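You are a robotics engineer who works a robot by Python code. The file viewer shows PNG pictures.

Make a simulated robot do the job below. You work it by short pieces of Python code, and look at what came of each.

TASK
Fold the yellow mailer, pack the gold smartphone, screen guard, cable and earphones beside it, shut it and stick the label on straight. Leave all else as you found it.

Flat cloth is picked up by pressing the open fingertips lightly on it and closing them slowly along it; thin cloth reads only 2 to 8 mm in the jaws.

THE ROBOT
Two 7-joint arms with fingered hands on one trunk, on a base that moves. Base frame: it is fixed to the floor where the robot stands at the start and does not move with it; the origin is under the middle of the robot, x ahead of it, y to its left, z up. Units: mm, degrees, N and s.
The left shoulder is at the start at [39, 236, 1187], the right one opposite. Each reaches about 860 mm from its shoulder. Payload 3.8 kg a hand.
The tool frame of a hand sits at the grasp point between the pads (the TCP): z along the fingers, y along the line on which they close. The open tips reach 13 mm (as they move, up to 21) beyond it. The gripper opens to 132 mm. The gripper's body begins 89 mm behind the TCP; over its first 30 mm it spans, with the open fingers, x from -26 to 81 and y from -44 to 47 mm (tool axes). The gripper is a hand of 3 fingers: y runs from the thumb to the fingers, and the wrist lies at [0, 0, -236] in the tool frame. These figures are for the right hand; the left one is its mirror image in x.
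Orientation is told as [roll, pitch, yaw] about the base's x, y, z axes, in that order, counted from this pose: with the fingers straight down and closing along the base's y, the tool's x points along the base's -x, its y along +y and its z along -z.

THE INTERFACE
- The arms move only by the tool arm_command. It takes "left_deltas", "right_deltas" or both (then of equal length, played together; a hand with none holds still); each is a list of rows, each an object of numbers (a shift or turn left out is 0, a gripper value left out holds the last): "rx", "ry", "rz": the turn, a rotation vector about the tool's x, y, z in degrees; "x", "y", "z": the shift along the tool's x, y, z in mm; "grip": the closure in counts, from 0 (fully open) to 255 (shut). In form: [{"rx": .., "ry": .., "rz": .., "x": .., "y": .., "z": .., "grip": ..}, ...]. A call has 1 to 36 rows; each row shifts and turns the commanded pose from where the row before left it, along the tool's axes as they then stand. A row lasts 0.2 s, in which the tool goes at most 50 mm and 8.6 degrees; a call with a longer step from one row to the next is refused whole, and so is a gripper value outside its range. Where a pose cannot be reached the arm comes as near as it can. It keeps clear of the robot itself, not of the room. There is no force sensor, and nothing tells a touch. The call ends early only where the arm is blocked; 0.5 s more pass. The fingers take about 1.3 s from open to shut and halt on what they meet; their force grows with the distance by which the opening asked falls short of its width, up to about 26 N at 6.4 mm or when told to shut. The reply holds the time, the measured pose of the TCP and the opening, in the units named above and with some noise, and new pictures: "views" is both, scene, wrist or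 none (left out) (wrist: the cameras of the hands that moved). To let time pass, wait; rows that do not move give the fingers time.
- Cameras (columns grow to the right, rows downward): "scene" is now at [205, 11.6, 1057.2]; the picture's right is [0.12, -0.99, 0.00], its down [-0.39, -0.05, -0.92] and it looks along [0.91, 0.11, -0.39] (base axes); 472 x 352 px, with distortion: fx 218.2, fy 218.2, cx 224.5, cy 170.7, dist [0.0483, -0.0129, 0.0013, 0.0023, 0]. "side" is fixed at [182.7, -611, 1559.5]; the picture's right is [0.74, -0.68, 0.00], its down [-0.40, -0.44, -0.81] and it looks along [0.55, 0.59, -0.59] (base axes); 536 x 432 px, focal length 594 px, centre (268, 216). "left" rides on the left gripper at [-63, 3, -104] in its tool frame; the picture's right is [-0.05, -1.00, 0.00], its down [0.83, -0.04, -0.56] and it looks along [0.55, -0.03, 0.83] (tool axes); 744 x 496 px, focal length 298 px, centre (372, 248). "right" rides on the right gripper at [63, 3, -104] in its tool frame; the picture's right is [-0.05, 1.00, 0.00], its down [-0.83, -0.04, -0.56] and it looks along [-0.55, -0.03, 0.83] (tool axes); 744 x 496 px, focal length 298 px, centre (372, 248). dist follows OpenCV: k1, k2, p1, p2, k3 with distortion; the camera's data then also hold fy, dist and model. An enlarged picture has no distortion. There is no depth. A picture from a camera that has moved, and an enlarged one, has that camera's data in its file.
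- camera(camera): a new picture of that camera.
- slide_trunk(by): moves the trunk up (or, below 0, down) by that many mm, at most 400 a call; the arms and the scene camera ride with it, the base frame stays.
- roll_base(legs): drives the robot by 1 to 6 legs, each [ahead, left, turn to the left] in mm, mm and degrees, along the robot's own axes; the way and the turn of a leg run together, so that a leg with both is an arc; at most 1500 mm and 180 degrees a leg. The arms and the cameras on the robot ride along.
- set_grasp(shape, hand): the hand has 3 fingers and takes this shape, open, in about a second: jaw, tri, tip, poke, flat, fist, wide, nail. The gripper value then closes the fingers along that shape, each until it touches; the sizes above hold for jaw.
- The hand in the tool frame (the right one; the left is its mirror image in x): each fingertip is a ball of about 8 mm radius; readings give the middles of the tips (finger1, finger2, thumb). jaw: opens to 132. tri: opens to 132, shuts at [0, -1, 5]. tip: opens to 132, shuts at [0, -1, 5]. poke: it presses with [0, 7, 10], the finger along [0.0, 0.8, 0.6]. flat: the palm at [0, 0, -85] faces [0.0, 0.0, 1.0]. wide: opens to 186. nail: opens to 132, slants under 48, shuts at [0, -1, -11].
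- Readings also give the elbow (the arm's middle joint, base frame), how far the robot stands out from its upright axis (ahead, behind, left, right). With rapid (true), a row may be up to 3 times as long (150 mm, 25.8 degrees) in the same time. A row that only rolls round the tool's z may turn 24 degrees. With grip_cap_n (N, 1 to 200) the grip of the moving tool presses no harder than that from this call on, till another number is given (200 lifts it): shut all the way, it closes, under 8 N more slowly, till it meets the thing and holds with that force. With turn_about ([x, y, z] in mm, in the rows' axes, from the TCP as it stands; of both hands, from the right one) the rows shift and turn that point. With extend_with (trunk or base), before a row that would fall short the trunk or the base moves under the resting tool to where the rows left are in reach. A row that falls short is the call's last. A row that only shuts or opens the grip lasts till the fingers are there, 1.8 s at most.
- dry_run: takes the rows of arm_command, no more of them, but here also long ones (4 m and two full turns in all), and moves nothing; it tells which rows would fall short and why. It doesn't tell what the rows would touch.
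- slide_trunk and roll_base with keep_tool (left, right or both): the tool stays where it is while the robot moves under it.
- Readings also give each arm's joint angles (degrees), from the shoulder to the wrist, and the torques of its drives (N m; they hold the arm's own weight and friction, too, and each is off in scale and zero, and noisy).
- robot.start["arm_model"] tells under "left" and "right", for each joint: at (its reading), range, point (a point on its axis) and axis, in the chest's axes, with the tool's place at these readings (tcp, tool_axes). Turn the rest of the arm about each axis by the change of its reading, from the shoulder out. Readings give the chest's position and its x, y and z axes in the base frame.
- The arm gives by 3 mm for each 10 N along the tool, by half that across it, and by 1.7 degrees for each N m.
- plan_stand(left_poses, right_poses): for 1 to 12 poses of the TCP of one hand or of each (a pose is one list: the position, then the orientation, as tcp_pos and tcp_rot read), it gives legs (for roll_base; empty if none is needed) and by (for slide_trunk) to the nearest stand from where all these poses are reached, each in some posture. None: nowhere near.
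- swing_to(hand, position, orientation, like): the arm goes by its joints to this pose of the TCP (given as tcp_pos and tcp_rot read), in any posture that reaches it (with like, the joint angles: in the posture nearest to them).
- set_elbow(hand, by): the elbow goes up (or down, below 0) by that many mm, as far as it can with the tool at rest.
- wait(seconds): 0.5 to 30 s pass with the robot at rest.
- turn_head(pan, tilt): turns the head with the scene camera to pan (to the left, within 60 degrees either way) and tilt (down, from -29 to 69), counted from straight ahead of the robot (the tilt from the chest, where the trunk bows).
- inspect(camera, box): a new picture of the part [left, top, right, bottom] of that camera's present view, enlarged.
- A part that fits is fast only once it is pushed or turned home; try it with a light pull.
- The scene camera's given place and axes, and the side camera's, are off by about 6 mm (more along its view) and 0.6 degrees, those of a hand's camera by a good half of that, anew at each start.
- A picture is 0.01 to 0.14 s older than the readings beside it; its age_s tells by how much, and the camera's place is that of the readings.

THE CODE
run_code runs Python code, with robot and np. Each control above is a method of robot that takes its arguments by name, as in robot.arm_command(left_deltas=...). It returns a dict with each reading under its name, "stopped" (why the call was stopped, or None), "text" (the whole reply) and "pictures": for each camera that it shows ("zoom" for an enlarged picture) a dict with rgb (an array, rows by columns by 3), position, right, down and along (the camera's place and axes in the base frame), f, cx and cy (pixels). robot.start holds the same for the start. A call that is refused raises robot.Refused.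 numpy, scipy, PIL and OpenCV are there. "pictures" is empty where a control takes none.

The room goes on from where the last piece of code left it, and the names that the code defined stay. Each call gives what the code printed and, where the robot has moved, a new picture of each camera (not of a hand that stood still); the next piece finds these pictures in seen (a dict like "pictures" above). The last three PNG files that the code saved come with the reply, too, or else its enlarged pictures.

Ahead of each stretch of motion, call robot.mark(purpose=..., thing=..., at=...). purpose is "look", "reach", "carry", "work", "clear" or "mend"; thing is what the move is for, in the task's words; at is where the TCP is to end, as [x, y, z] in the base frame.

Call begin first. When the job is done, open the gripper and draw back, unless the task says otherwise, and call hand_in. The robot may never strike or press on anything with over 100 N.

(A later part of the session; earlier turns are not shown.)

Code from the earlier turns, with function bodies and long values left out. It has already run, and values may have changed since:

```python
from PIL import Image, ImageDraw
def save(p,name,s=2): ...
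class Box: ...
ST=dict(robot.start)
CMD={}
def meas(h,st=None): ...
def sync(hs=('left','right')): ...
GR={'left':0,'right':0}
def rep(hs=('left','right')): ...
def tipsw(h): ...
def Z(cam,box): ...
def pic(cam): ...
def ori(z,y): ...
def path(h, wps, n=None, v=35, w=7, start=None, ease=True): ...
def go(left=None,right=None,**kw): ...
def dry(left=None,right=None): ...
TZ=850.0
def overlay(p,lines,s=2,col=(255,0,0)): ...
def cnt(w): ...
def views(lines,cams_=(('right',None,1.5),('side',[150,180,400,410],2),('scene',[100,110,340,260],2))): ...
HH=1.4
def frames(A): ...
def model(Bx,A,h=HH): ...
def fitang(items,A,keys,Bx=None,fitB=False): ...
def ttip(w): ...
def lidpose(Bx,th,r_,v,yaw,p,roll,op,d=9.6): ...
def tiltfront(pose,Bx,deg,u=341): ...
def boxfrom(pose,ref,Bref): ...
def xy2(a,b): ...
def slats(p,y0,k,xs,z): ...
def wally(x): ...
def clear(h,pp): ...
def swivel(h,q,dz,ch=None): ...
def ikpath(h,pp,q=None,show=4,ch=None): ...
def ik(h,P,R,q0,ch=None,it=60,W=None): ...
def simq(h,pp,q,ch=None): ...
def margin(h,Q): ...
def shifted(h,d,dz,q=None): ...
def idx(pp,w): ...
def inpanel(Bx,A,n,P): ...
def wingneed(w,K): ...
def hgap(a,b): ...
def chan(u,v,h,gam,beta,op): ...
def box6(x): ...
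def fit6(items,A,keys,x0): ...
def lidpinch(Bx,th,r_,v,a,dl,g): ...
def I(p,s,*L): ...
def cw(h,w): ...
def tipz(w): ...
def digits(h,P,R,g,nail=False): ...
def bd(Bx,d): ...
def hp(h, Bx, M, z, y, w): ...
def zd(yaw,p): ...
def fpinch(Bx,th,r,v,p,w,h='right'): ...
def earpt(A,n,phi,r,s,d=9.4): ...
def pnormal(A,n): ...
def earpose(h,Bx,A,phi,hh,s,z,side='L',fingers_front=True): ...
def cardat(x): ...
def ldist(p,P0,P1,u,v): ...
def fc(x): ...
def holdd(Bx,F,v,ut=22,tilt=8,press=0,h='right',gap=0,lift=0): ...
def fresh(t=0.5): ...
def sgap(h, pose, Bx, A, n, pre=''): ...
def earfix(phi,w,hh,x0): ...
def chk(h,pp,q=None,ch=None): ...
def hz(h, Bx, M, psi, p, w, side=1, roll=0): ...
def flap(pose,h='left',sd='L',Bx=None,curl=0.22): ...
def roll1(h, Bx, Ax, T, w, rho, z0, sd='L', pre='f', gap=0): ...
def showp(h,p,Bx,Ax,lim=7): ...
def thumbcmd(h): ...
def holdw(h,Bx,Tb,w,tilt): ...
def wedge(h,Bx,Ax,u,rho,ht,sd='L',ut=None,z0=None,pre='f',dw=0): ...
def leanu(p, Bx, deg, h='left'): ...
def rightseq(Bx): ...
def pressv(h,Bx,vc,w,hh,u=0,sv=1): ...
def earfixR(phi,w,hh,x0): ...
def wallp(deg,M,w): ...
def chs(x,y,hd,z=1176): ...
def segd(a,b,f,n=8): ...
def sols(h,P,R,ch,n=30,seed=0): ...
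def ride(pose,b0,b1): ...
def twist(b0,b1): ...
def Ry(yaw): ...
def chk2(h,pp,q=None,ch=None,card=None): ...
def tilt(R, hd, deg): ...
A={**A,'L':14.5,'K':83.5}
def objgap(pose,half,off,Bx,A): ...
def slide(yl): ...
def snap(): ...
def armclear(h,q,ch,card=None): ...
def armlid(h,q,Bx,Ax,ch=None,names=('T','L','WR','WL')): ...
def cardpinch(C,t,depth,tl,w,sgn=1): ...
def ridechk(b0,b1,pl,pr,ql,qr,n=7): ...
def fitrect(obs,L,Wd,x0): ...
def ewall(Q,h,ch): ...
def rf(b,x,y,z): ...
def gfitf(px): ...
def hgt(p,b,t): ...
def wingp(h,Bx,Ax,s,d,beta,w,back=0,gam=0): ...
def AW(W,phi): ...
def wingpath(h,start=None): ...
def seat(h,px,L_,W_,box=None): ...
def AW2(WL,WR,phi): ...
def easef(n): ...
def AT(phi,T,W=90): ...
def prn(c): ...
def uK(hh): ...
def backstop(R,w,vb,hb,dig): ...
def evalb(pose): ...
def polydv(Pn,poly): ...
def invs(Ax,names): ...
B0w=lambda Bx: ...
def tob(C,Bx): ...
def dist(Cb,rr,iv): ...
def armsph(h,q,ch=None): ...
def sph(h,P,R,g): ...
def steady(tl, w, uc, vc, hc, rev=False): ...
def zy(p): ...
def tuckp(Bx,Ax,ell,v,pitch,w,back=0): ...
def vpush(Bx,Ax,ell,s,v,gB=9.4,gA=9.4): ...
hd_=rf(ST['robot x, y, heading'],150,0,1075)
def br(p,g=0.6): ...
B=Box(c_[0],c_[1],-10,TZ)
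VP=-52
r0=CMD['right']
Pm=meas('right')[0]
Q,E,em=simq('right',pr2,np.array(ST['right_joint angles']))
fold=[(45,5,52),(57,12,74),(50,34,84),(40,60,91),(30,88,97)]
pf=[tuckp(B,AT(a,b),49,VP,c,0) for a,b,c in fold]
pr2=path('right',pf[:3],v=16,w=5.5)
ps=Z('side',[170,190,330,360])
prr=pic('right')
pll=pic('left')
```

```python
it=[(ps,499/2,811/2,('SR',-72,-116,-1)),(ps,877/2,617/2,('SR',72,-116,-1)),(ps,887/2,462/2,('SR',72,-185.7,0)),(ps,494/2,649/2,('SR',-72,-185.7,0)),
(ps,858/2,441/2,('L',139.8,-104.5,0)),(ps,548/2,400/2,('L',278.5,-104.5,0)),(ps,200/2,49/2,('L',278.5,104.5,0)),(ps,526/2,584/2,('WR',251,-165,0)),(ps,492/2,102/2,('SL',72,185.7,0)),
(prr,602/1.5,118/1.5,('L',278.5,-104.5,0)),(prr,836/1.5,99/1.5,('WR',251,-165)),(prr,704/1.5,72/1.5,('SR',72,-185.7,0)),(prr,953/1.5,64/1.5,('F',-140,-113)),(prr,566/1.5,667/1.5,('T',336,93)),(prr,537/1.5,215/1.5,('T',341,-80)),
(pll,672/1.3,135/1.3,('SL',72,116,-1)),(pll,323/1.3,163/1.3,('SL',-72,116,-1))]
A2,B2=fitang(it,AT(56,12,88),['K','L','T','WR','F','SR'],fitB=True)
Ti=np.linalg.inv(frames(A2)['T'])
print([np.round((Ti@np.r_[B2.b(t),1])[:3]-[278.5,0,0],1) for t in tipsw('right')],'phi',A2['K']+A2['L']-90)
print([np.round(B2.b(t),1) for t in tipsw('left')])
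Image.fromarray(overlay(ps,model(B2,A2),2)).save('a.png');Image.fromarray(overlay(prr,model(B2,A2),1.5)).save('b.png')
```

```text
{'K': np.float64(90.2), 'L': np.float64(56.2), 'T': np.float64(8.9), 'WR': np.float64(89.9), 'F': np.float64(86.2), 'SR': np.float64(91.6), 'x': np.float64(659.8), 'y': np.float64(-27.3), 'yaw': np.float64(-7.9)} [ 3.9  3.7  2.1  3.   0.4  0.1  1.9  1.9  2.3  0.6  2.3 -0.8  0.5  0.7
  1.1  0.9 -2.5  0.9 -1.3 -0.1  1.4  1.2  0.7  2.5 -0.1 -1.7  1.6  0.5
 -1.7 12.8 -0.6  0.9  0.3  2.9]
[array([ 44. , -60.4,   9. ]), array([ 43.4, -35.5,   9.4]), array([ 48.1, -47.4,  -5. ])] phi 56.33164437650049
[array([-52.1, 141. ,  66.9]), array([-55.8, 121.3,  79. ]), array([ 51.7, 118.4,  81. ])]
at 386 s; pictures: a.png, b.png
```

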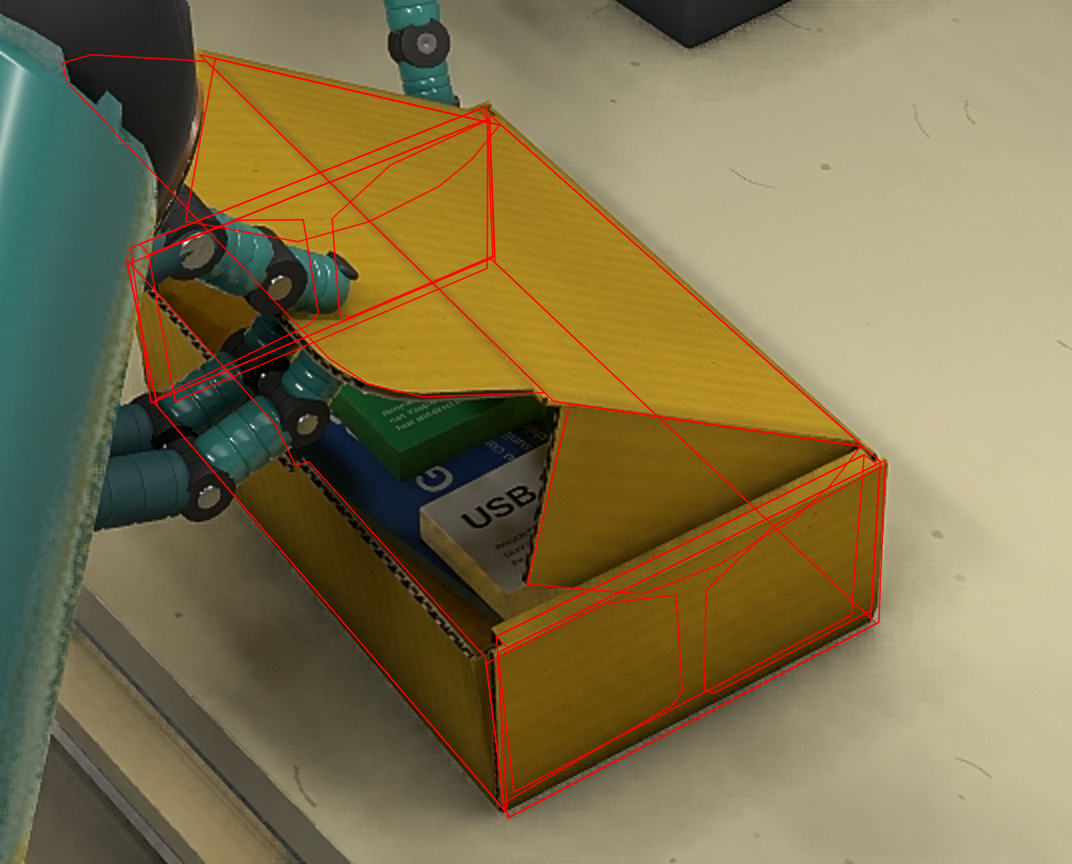

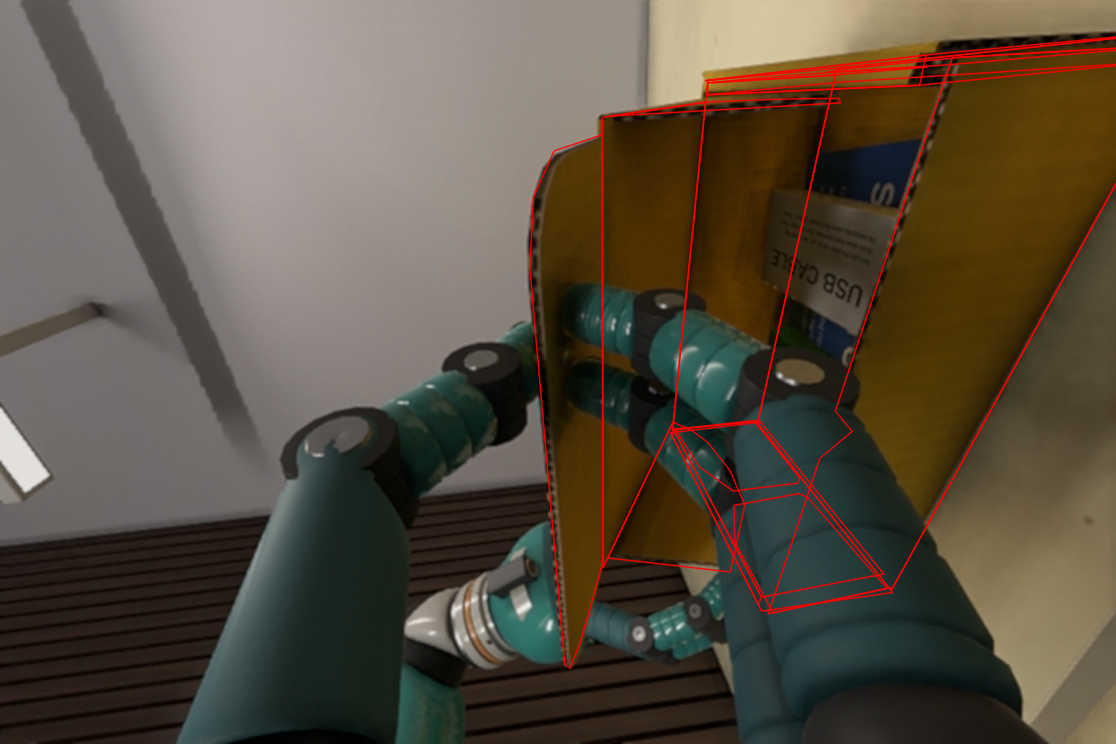

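```python
B=Box(659.5,-26.8,-8.0,TZ);A['K']=88.5;A['F']=86
VP=-47.5
print(np.round(B.b(meas('right')[0]),1),np.round(B.b(tuckp(B,AT(56.3,9),46,VP,84,0)[0]),1))
fold=[(46,16,89),(37,25,93),(30,34,95),(28.5,50,96)]
pf=[tuckp(B,AT(a,b),46,VP,c,0) for a,b,c in fold]
print([np.round(B.b(p_[0])).tolist() for p_ in pf])
pr2=path('right',pf,v=15,w=5.5)
chk2('right',pr2)
sp=steady(33,88,-5,115,77.5)
plft=[steady(33,88,-5,118,84),steady(33,88,-5,115,84),steady(33,88,-5,115,80),sp]
hold=(*CMD['right'],255)
dry(left=plft,right=[hold]*2+pr2)
```

```text
[-90.1 -48.7 165.6] [-88.9 -47.5 166.8]
[[-72.0, -48.0, 188.0], [-56.0, -48.0, 202.0], [-42.0, -48.0, 210.0], [-43.0, -48.0, 201.0]]
right n 6 err 0.0 margin (10, 6) arm-card [199, 199, 199, 199, 199, 199] q [ 130.  -11. -122.   87.   46. -104.  -33.] elbow [ 381. -214. 1266.]
every row is in reach
left fingertips at the last pose, as now bent (base frame): [[625.0, 114.0, 914.0], [620.0, 94.0, 927.0], [725.0, 80.0, 928.0]]
right fingertips at the last pose, as now bent (base frame): [[614.0, -82.0, 1045.0], [618.0, -58.0, 1045.0], [614.0, -69.0, 1060.0]]
at 386 s; pictures: scene, side
```

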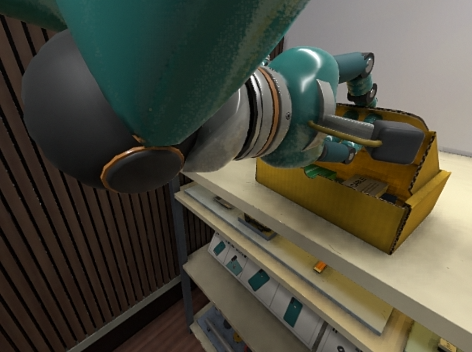

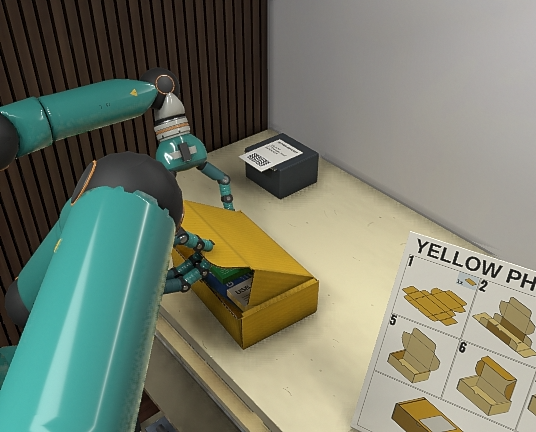

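```python
sync(('right',))
pr2=path('right',pf,v=11,w=5.5)
hold=(*CMD['right'],255)
robot.mark(purpose='work',thing='crease the tuck flap of the yellow mailer lid',at=[float(a) for a in pf[-1][0]])
r=go(left=plft,right=[hold]*2+pr2)
print([np.round(B.b(t),1) for t in tipsw('left')])
o=views(model(B,AT(28.5,50,88)),(('right',None,1.3),('left',None,1.3),('side',[170,170,330,360],2)))
```

```text
left tcp [674.5  95.5 933.8] rpy [-3.9, 32.9, 75.2] err [2.2 0.4 5.8] rot err [-0.1  0.3  0.8] w 88.1
   tips [[-11.2, 52.2, 5.8], [11.9, 53.2, 4.7], [0.4, -54.4, 4.2]] q [71.3, 58.1, -50.8, 55.4, -68.5, 89.5, -4.0] elbow [393.8, 245.5, 1135.6] tq [12.27, 4.83, 4.03, 2.64, 0.11, 0.17, -0.26]
right tcp [ 609.8  -69.5 1052.8] rpy [-96.4, 0.2, 81.8] err [-0.6 -1.6  2. ] rot err [-0.3 -0.4 -0.2] w 0.0
   tips [[12.0, 5.8, 4.2], [-12.5, 6.2, 3.4], [-0.3, -8.6, 4.4]] q [129.9, -11.2, -121.8, 87.5, 45.9, -104.8, -33.3] elbow [382.1, -214.9, 1265.7] tq [10.97, 6.96, 2.95, -3.89, -1.41, 0.57, 0.13]
[array([-53. , 133.6,  69.9]), array([-56.3, 115. ,  83.3]), array([ 51.9, 116.1,  83.6])]
at 389 s; pictures: scene, right, left, side, a.png, b.png, c.png
```

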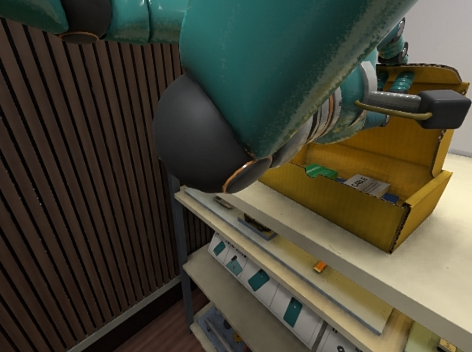

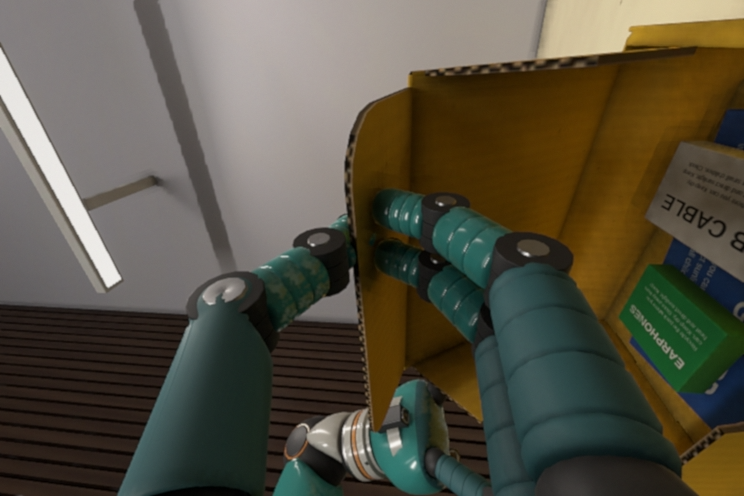

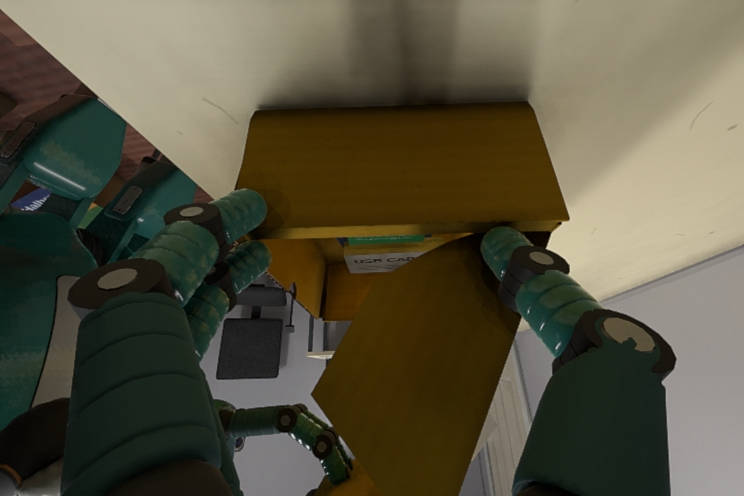

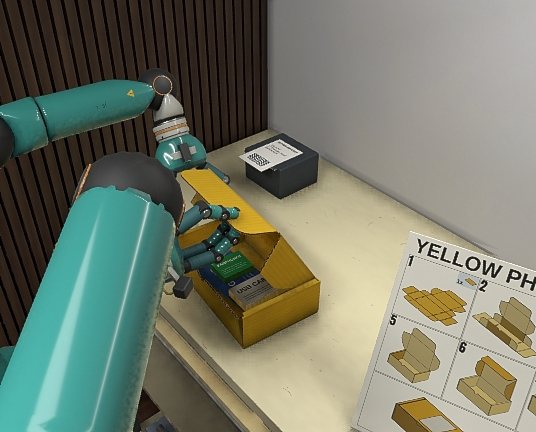

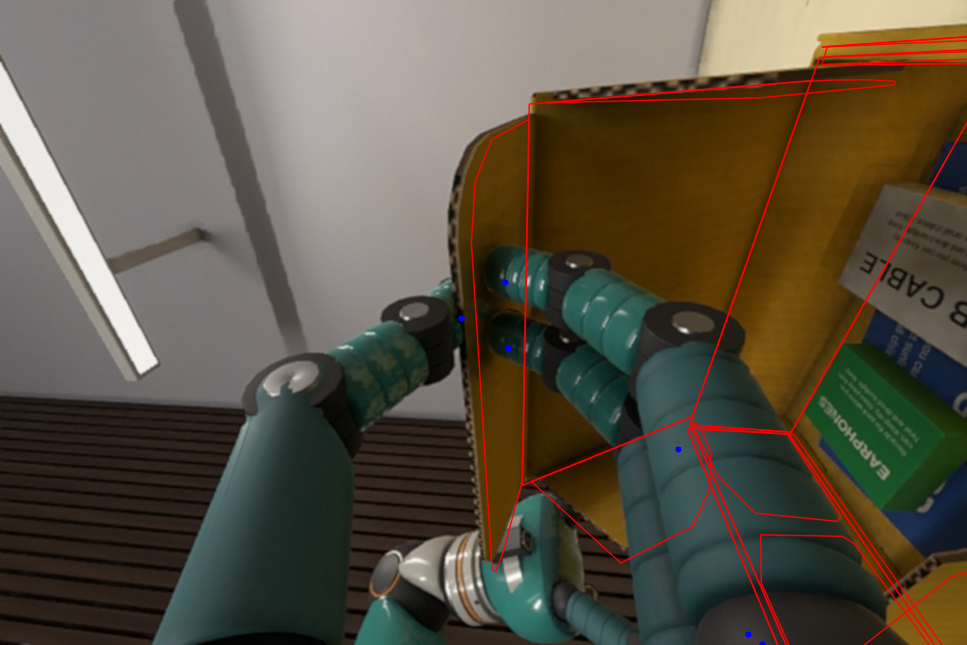

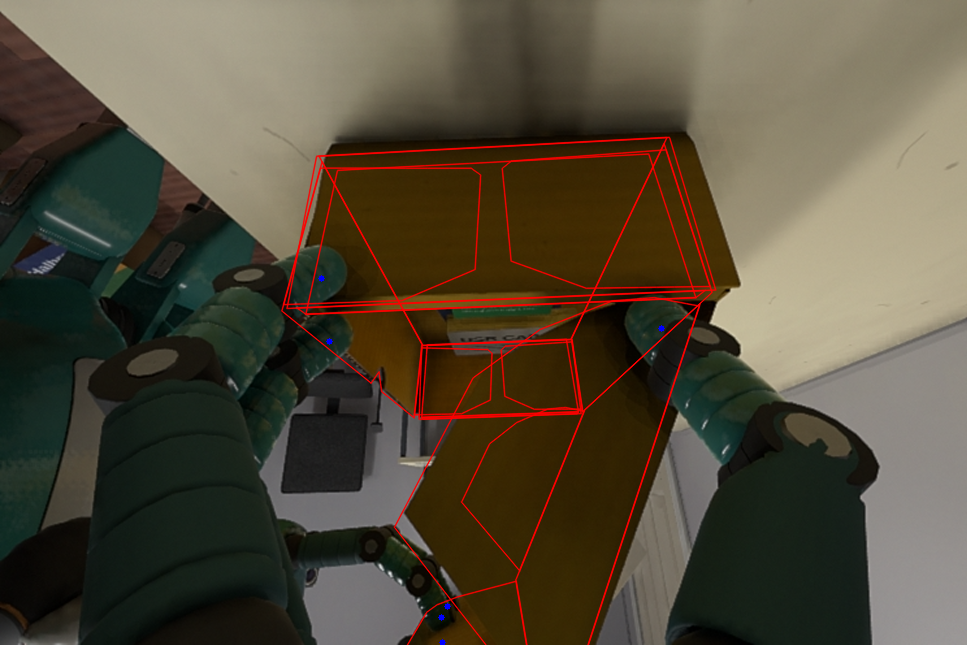

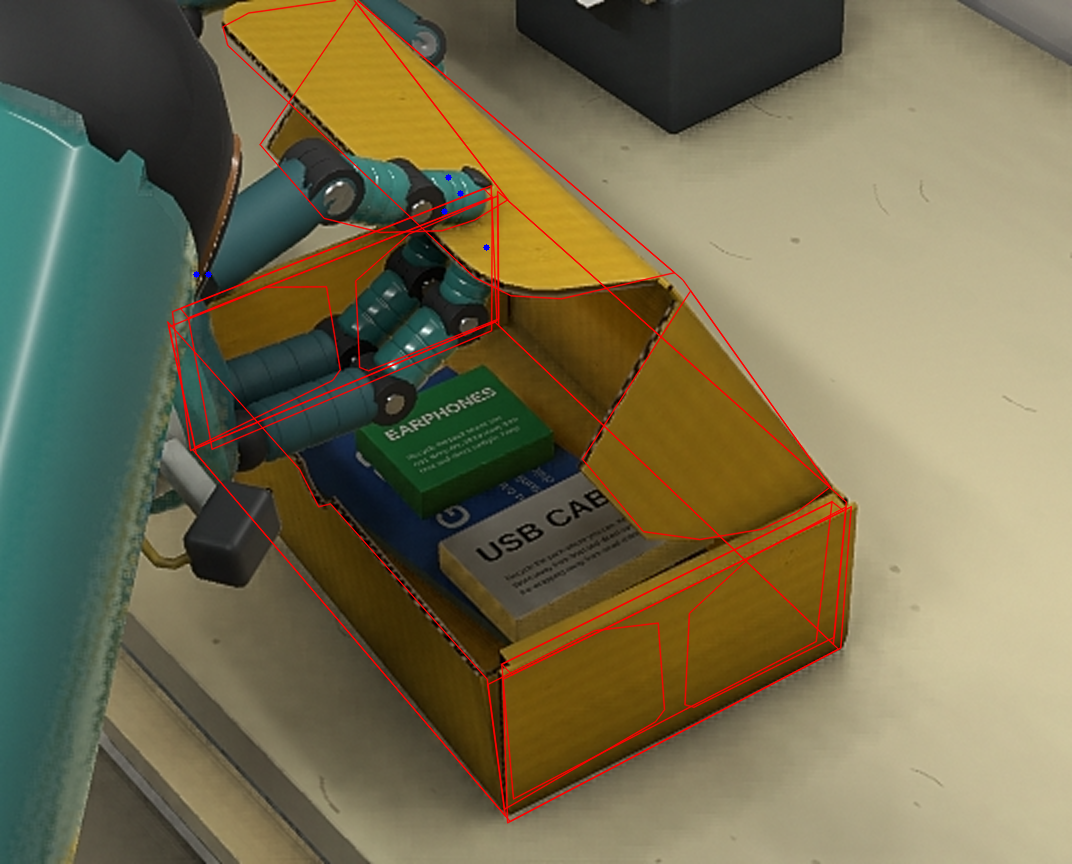

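```python
ps,prr,pll=o['side'],o['right'],o['left']
it=[(ps,507/2,815/2,('SR',-72,-116,-1)),(ps,846/2,645/2,('SR',72,-116,-1)),(ps,857/2,506/2,('SR',72,-185.7,0)),(ps,503/2,668/2,('SR',-72,-185.7,0)),
(ps,831/2,487/2,('L',139.8,-104.5,0)),(ps,672/2,285/2,('L',278.5,-104.5,0)),(ps,583/2,462/2,('WR',251,-165,0)),(ps,223/2,22/2,('T',341,80)),
(prr,533/1.3,95/1.3,('L',278.5,-104.5,0)),(prr,820/1.3,35/1.3,('SR',72,-185.7,0)),(prr,522/1.3,484/1.3,('T',278.5,100,2.8)),(prr,453/1.3,205/1.3,('T',341,-80)),
(pll,686/1.3,132/1.3,('SL',72,116,-1)),(pll,331/1.3,145/1.3,('SL',-72,116,-1)),(pll,739/1.3,287/1.3,('SL',72,185.7,0)),(pll,405/1.3,512/1.3,('WL',251,165,0))]
A2,B2=fitang(it,AT(30,42,88),['K','L','T','WR','WL','SR'],fitB=True)
Ti=np.linalg.inv(frames(A2)['T'])
print([np.round((Ti@np.r_[B2.b(t),1])[:3]-[278.5,0,0],1) for t in tipsw('right')],'phi',A2['K']+A2['L']-90)
print([np.round(B2.b(t),1) for t in tipsw('left')])
Image.fromarray(overlay(ps,model(B2,A2),2)).save('a.png');Image.fromarray(overlay(pll,model(B2,A2),1.3)).save('b.png');Image.fromarray(overlay(prr,model(B2,A2),1.3)).save('c.png')
```

```text
{'K': np.float64(90.8), 'L': np.float64(28.9), 'T': np.float64(41.2), 'WR': np.float64(89.4), 'WL': np.float64(95.7), 'SR': np.float64(90.4), 'x': np.float64(663.6), 'y': np.float64(-28.0), 'yaw': np.float64(-8.8)} [ 3.3  2.7  2.4  2.3  1.2  0.4  2.1  2.5  2.   0.5  2.5 -0.1 -1.4  1.5
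  2.7  1.8 -0.5  2.6  0.2  2.8  2.7 -1.6 -2.2 11.  -0.3  1.3 -1.2  2.1
 -2.   1.   0.1  1.7]
[array([ 42.9, -61.2,   8.8]), array([ 43.7, -36.7,   9.7]), array([ 49. , -48.9,  -4.2])] phi 29.772828954499715
[array([-59.2, 133.4,  69.9]), array([-62.2, 114.8,  83.3]), array([ 46. , 117.5,  83.6])]
at 389 s; pictures: a.png, b.png, c.png
```

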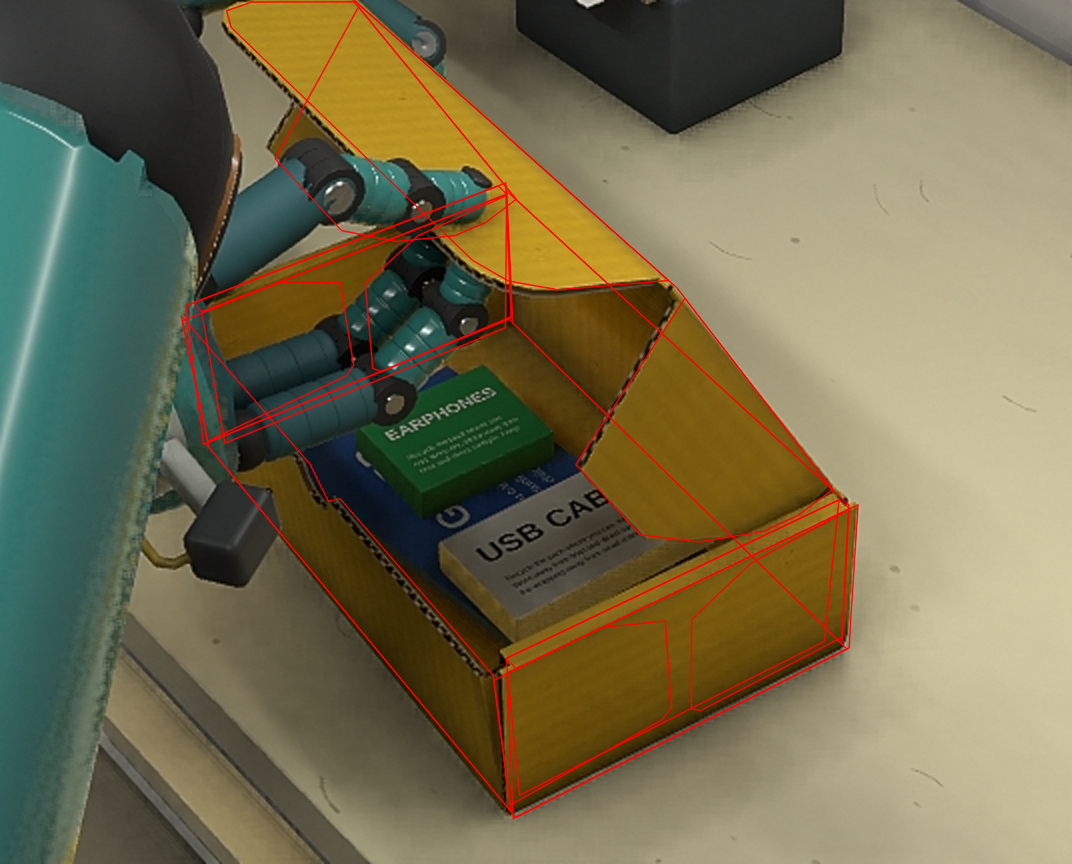

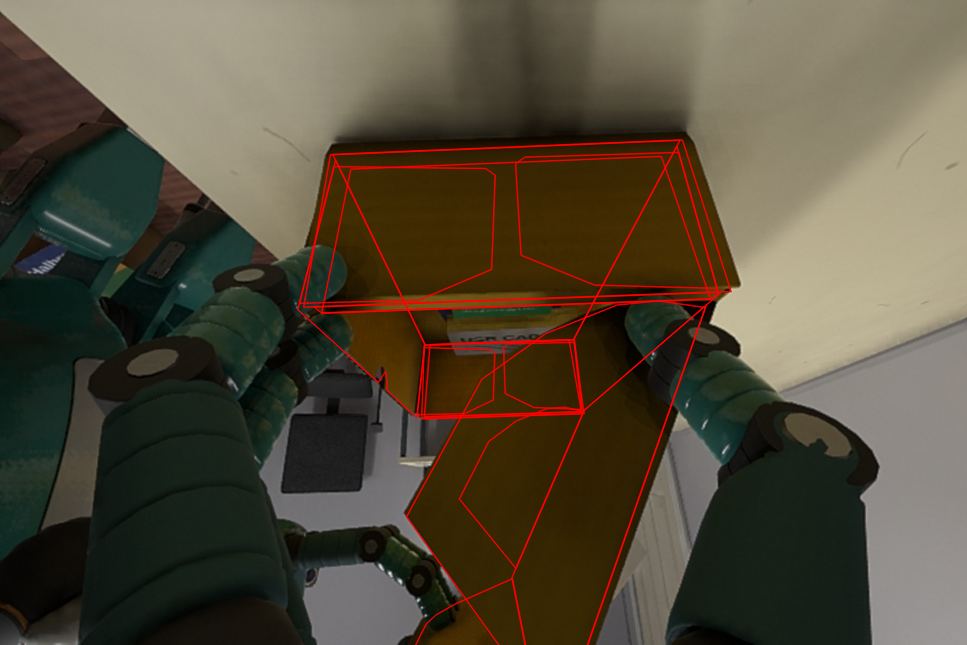

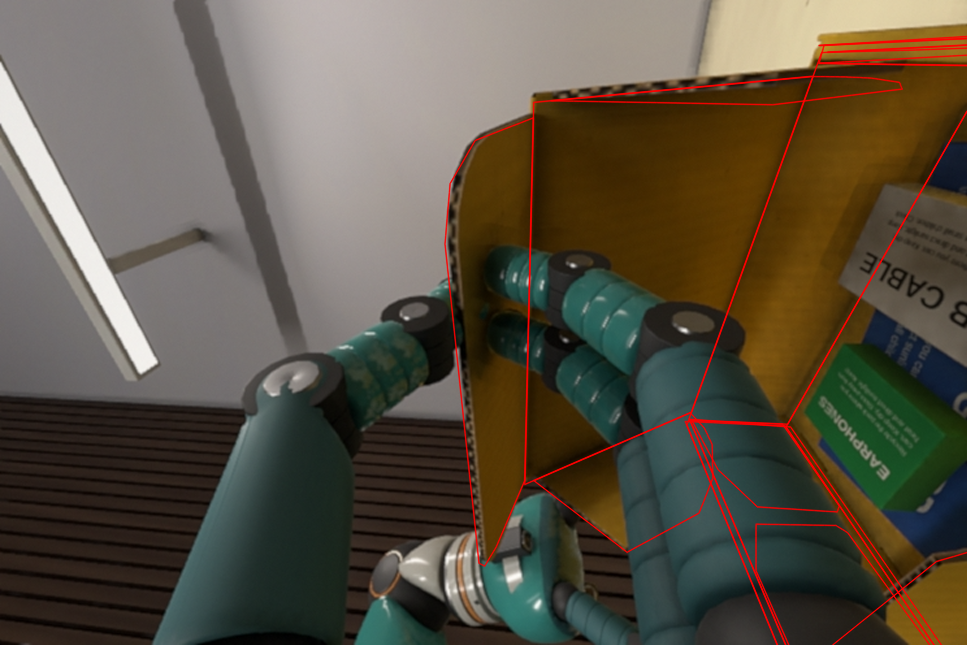

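```python
B=Box(663.6,-27.5,-8.8,TZ);A['K']=90.5
VP=-49
cur=tuckp(B,AT(29.8,41.2),46,VP,96,0);off=CMD['right'][0]-cur[0];print(np.round(B.R.T@off,1))
fold=[(29,58,97),(28.5,74,99),(28,88,100)]
pf=[tuckp(B,AT(a,b),46,VP,c,0) for a,b,c in fold];pf=[(p_[0]+off,p_[1],255) for p_ in pf]
print([np.round(B.b(p_[0])).tolist() for p_ in pf])
pr2=path('right',pf,v=7,w=5.5)
chk2('right',pr2)
d_=dry(right=pr2)
if 'every row is in reach' in d_['text']:
    robot.mark(purpose='work',thing='crease the tuck flap of the yellow mailer lid',at=[float(a) for a in pf[-1][0]])
    r=go(right=pr2);rep(('left',))
    o=views(model(B,AT(28,88,88)),(('right',None,1.3),('left',None,1.3),('side',[170,170,330,360],2)))
```

```text
[ 0.1  1.  -4.3]
[[-47.0, -48.0, 189.0], [-45.0, -48.0, 177.0], [-40.0, -48.0, 167.0]]
right n 6 err 0.0 margin (6, 2) arm-card [199, 199, 199, 199, 199, 199] q [ 124.  -17. -128.   80.   44. -106.  -31.] elbow [ 379. -204. 1222.]
every row is in reach
right fingertips at the last pose, as now bent (base frame): [[622.0, -80.0, 1012.0], [625.0, -56.0, 1012.0], [622.0, -68.0, 1027.0]]
right tcp [ 616.   -70.5 1021.3] rpy [-100.8, 0.0, 80.8] err [-0.3 -1.7  3.9] rot err [-0.1 -0.8 -0.4] w 0.0
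   tips [[12.0, 7.3, 4.4], [-12.0, 7.1, 4.9], [0.3, -6.7, 3.3]] q [124.4, -17.1, -128.5, 79.4, 44.9, -106.3, -31.2] elbow [379.0, -200.0, 1220.4] tq [11.14, 6.51, 2.95, -3.07, -1.22, 0.92, 0.15]
left tcp [674.   95.3 933.9] rpy [-3.8, 32.9, 75.1] err [1.7 0.2 5.9] rot err [-0.   0.4  0.6] w 87.4
   tips [[-11.2, 52.2, 5.8], [12.3, 51.6, 4.9], [0.4, -52.2, 4.7]] q [71.4, 58.3, -50.7, 55.8, -68.5, 89.7, -3.9] elbow [394.8, 245.5, 1131.2] tq [11.91, 5.87, 4.71, 2.98, 0.1, -0.32, -0.21]
at 391 s; pictures: scene, right, side, a.png, b.png, c.png
```

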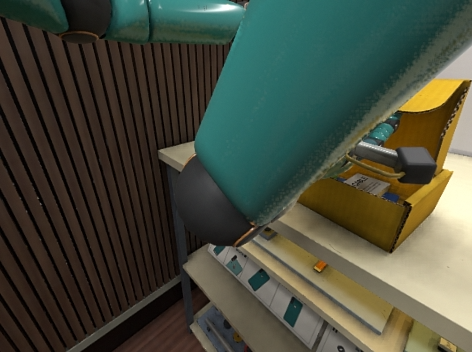

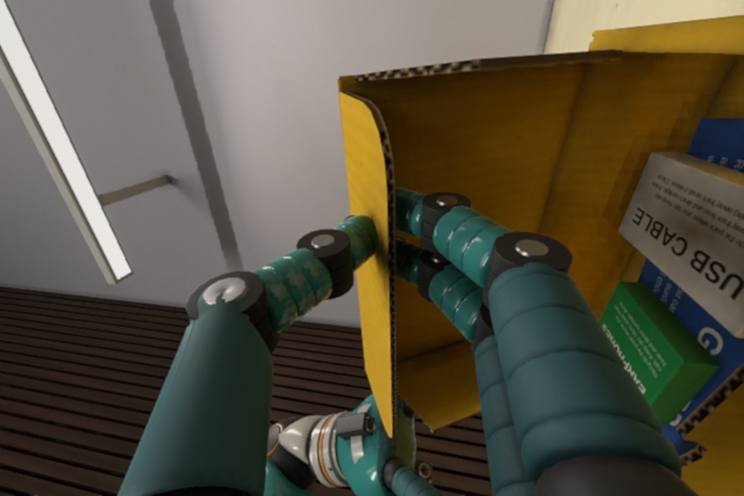

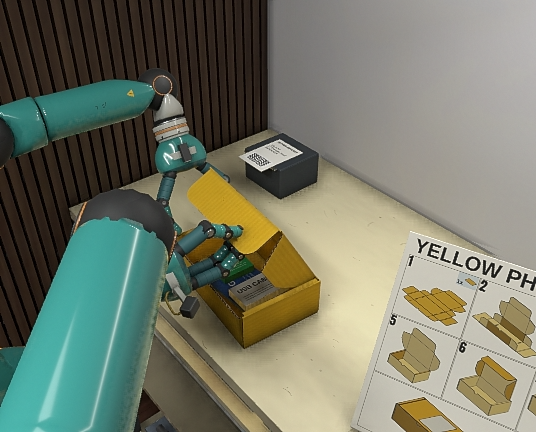

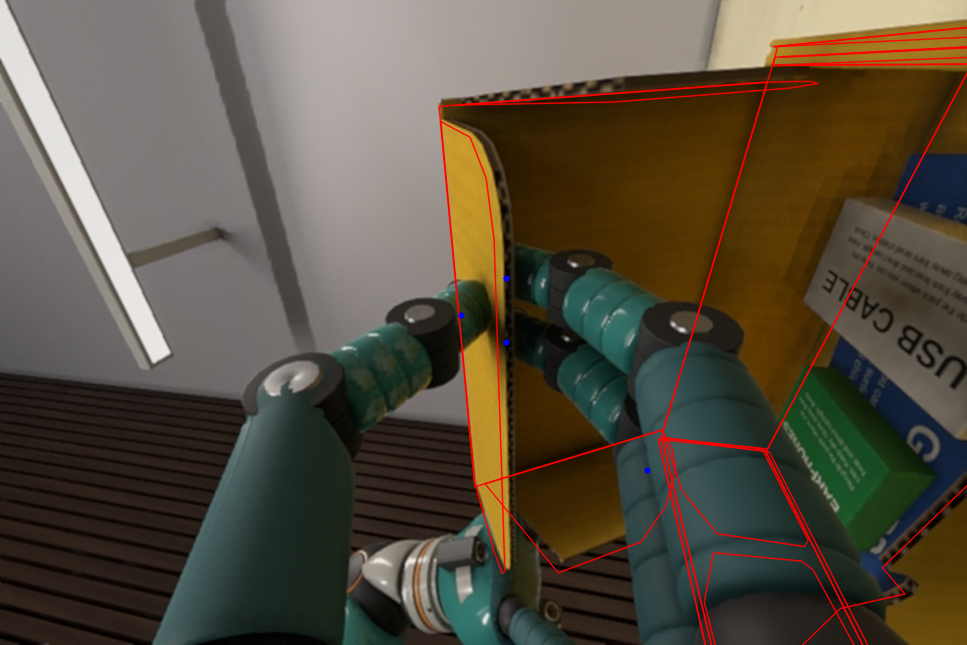

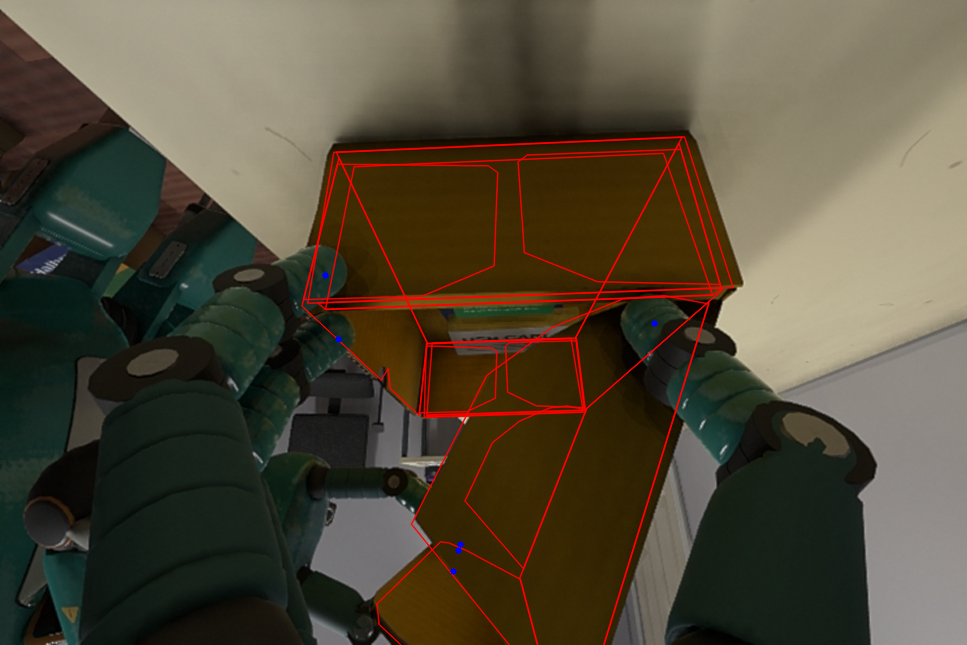

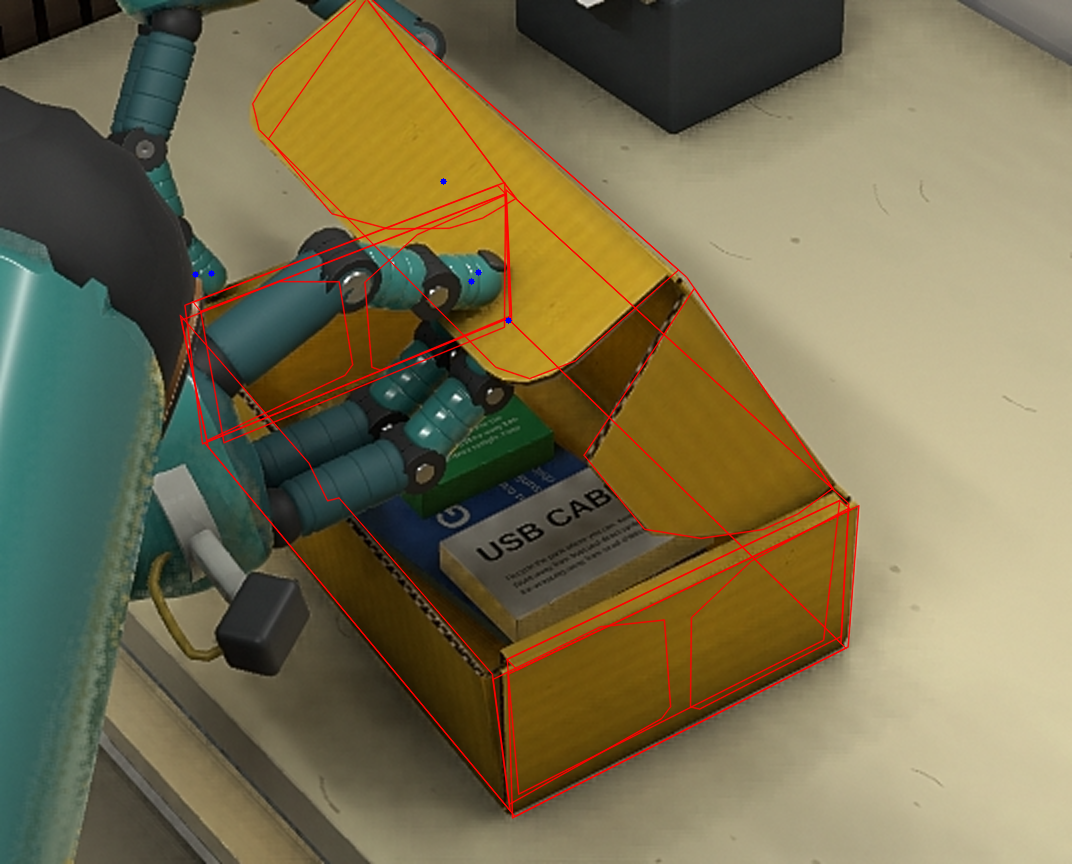

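```python
sync(('right',))
def Rr(p,gam=0):
    z,y=zy(p);z=z*np.cos(np.radians(gam))+np.array([0,1.,0])*np.sin(np.radians(gam))
    return B.R@ori(z,y)
def onT(Ax,ell,v,p,w,dig,g=9.4,gam=0):
    # the digit's ball (thumb, or the nearer finger) g from the tuck's mid plane, on its outer side
    R=Rr(p,gam);gr=cw('right',w);T=frames(Ax)['T'];n=B.R@T[:3,2]
    tp=[d[3] for d in digits('right',np.zeros(3),R,gr)]
    t=tp[2] if dig=='t' else (tp[0]+tp[1])/2
    ex=0 if dig=='t' else max(n@(a-t) for a in tp[:2])
    return (B.w((T@np.array([278.5+ell,v,HH-g-ex,1]))[:3])-t,R,gr)
Ti=np.linalg.inv(frames(AT(28,90))['T'])
print([np.round((Ti@np.r_[B.b(t),1])[:3]-[278.5,0,0],1) for t in tipsw('right')])
IVb=invs(AT(28,90),('F','SR','S1R','SL','S1L'))
def rpt(pose,Ax,tag=''):
    C,rr,nm=sph('right',*pose);Cb=tob(C,B);s=''
    for n in ('T','L','WR','F','S1R'):
        D=dist(Cb,rr,invs(Ax,(n,)))[0]
        f=min((d,k) for d,k in zip(D,nm) if not k.startswith('th'));t=min((d,k) for d,k in zip(D,nm) if k.startswith('th'))
        if f[0]<14: s+=f' {n}:{f[1]} {f[0]:.0f}'
        if t[0]<14: s+=f' {n}:{t[1]} {t[0]:.0f}'
    print(tag,np.round(B.b(pose[0])),s,'hg',hgap((*CMD['left'],GR['left']),pose))
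VP=-49
st1=[(AT(28.5,97),44,100,14),(AT(29,104),42,98,26),(AT(29,85),46,92,30),(AT(29,66),52,84,34),(AT(29,52),60,76,40)]
P1=[onT(Ax,ell,VP,p,w,'t',g=8.6) for Ax,ell,p,w in st1]
for ps_,s_ in zip(P1,st1): rpt(ps_,s_[0])
Ar=AT(29,48)
P2=[onT(Ar,86,VP,58,70,'f',g=-8,gam=4),onT(Ar,76,VP-3,40,100,'f',g=16,gam=9),onT(Ar,54,VP-5,26,122,'f',g=22,gam=14)]
pp=path('right',P1+P2,v=22,w=7.5)
for p_ in pp: rpt(p_,Ar)
q2=chk2('right',pp)
st3=[(29,50,52,25,122,10.8),(37,59,52,19,122,10.8),(44,68,51,13,122,10.3),(50,80,50,9,120,9.6),(55,92,49,6,112,9.2),(60,100,48,4,100,9.2),(66,102,47,7,94,9.2),(71,100,44,9,92,9.2)]
P3=[onT(AT(a,b),ell,VP-5,p,w,'f',g=g,gam=15) for a,b,ell,p,w,g in st3]
for ps_,s_ in zip(P3,st3): rpt(ps_,AT(*s_[:2]),str(s_[:2]))
pp3=path('right',P3,start=pp[-1],v=15,w=5)
chk2('right',pp3,q=q2);Q,E,em=simq('right',pp3,q2);print(np.round(Q[:,3]))
```

```text
[array([ 48.4, -61.8,   7. ]), array([ 47.8, -37.8,   7.1]), array([ 45.3, -50.1,  -6.6])]
 [-38. -49. 157.]  T:f2 tip 10 T:th tip -1 hg 136
 [-35. -49. 147.]  T:th tip -1 F:f2 mid 11 hg 135
 [-46. -49. 157.]  T:th tip -1 hg 138
 [-57. -49. 171.]  T:th tip -1 hg 145
 [-66. -49. 183.]  T:th tip -1 hg 153
 [-38. -49. 158.]  T:th mid 11 hg 136
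 [-37. -49. 149.]  T:th mid 12 F:f2 mid 13 hg 135
 [-49. -49. 161.]  T:th dist 3 hg 140
 [-58. -49. 172.]  T:th dist -6 hg 146
 [-66. -49. 184.]  T:th tip -4 hg 153
 [-66. -49. 205.]  hg 162
 [-64. -49. 231.]  hg 174
 [-61. -50. 247.]  hg 178
 [-47. -51. 259.]  hg 179
 [-29. -52. 266.]  T:f1 tip 11 hg 179
 [-14. -53. 266.]  T:f1 tip 10 hg 179
 [  2. -54. 265.]  T:f1 tip 11 hg 178
 [ 17. -55. 262.]  T:f1 tip 13 hg 177
right n 13 err 0.1 margin (5, 2) arm-card [199, 199, 199, 199, 199, 199, 199, 199, 199, 199, 199, 199, 199] q [123.  27. -86.  75.  91. -69. -97.] elbow [ 449. -402. 1322.]
(29, 50) [ 16. -55. 248.]  T:f1 tip 1 hg 175
(37, 59) [ -2. -55. 216.]  T:f1 tip 1 hg 176
(44, 68) [-12. -55. 183.]  T:f1 tip 1 hg 165
(50, 80) [-15. -55. 152.]  T:f1 tip 0 hg 154
(55, 92) [-16. -55. 126.]  T:f1 tip -0 hg 147
(60, 100) [-18. -55. 106.]  T:f1 tip -0 L:th tip 7 hg 143
(66, 102) [-22. -55.  94.]  T:f1 tip -0 L:th tip -0 F:f1 tip 1 hg 141
(71, 100) [-25. -55.  86.]  T:f1 tip -0 L:th tip -3 F:f1 tip -8 hg 141
right n 15 err 0.0 margin (44, 2) arm-card [199, 199, 199, 199, 199, 199, 199, 197, 186, 176, 165, 157, 151, 155, 159] q [107.  22. -89.  75.  94. -61. -96.] elbow [ 475. -404. 1224.]
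[76. 76. 77. 77. 77. 76. 75. 74. 73. 72. 70. 69. 69. 72. 75.]
at 391 s; pictures: none, as the robot has not moved
```

```python
P2=[onT(Ar,90,VP,58,70,'f',g=-8,gam=4),onT(Ar,84,VP-3,42,98,'f',g=18,gam=9)]
ppa=path('right',P1[:2],v=9,w=5,ease=False)
ppb=path('right',P1[2:]+P2,start=ppa[-1],v=20,w=7.5,ease=False)
pp=ppa+ppb;print(len(ppa),len(ppb))
for p_ in pp[-6:]: rpt(p_,AT(29,38))
d_=dry(right=pp)
if 'every row is in reach' in d_['text']:
    robot.mark(purpose='work',thing='crease the tuck flap and come round to its outer face',at=[float(a) for a in pp[-1][0]])
    r=go(right=pp);rep(('left',))
    o=views(model(B,Ar),(('right',None,1.3),('left',None,1.3),('scene',[230,30,472,260],2)))
```

```text
3 9
 [-66. -49. 195.]  T:th tip -1 hg 158
 [-67. -49. 215.]  hg 167
 [-67. -49. 235.]  hg 176
 [-65. -50. 249.]  hg 180
 [-53. -51. 261.]  hg 181
 [-35. -53. 271.]  T:f1 tip 14 hg 182
every row is in reach
right fingertips at the last pose, as now bent (base frame): [[623.0, -82.0, 1107.0], [624.0, -58.0, 1110.0], [631.0, -72.0, 1119.0]]
right tcp [ 624.2  -70.5 1118.2] rpy [-41.7, -6.4, 87.4] err [ 2.9  3.8 -2.6] rot err [-0.2  0.7  0.2] w 94.7
   tips [[11.4, 56.7, 6.4], [-11.3, 57.2, 5.9], [-0.4, -58.4, 5.2]] q [129.0, 23.5, -89.5, 90.6, 76.4, -75.9, -75.6] elbow [434.6, -376.2, 1351.0] tq [14.46, 6.2, 5.69, -3.32, -0.7, -0.12, 0.2]
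left tcp [674.3  95.  934.1] rpy [-3.6, 33.0, 74.9] err [ 2.  -0.1  6.1] rot err [-0.1  0.6  0.3] w 89.8
   tips [[-11.2, 52.2, 5.8], [12.3, 51.6, 4.9], [-0.1, -55.0, 5.2]] q [71.5, 58.2, -50.7, 55.8, -68.4, 89.8, -4.0] elbow [396.2, 248.9, 1133.4] tq [12.27, 6.12, 3.91, 1.79, -0.34, -0.15, -0.26]
at 394 s; pictures: scene, right, side, a.png, b.png, c.png
```

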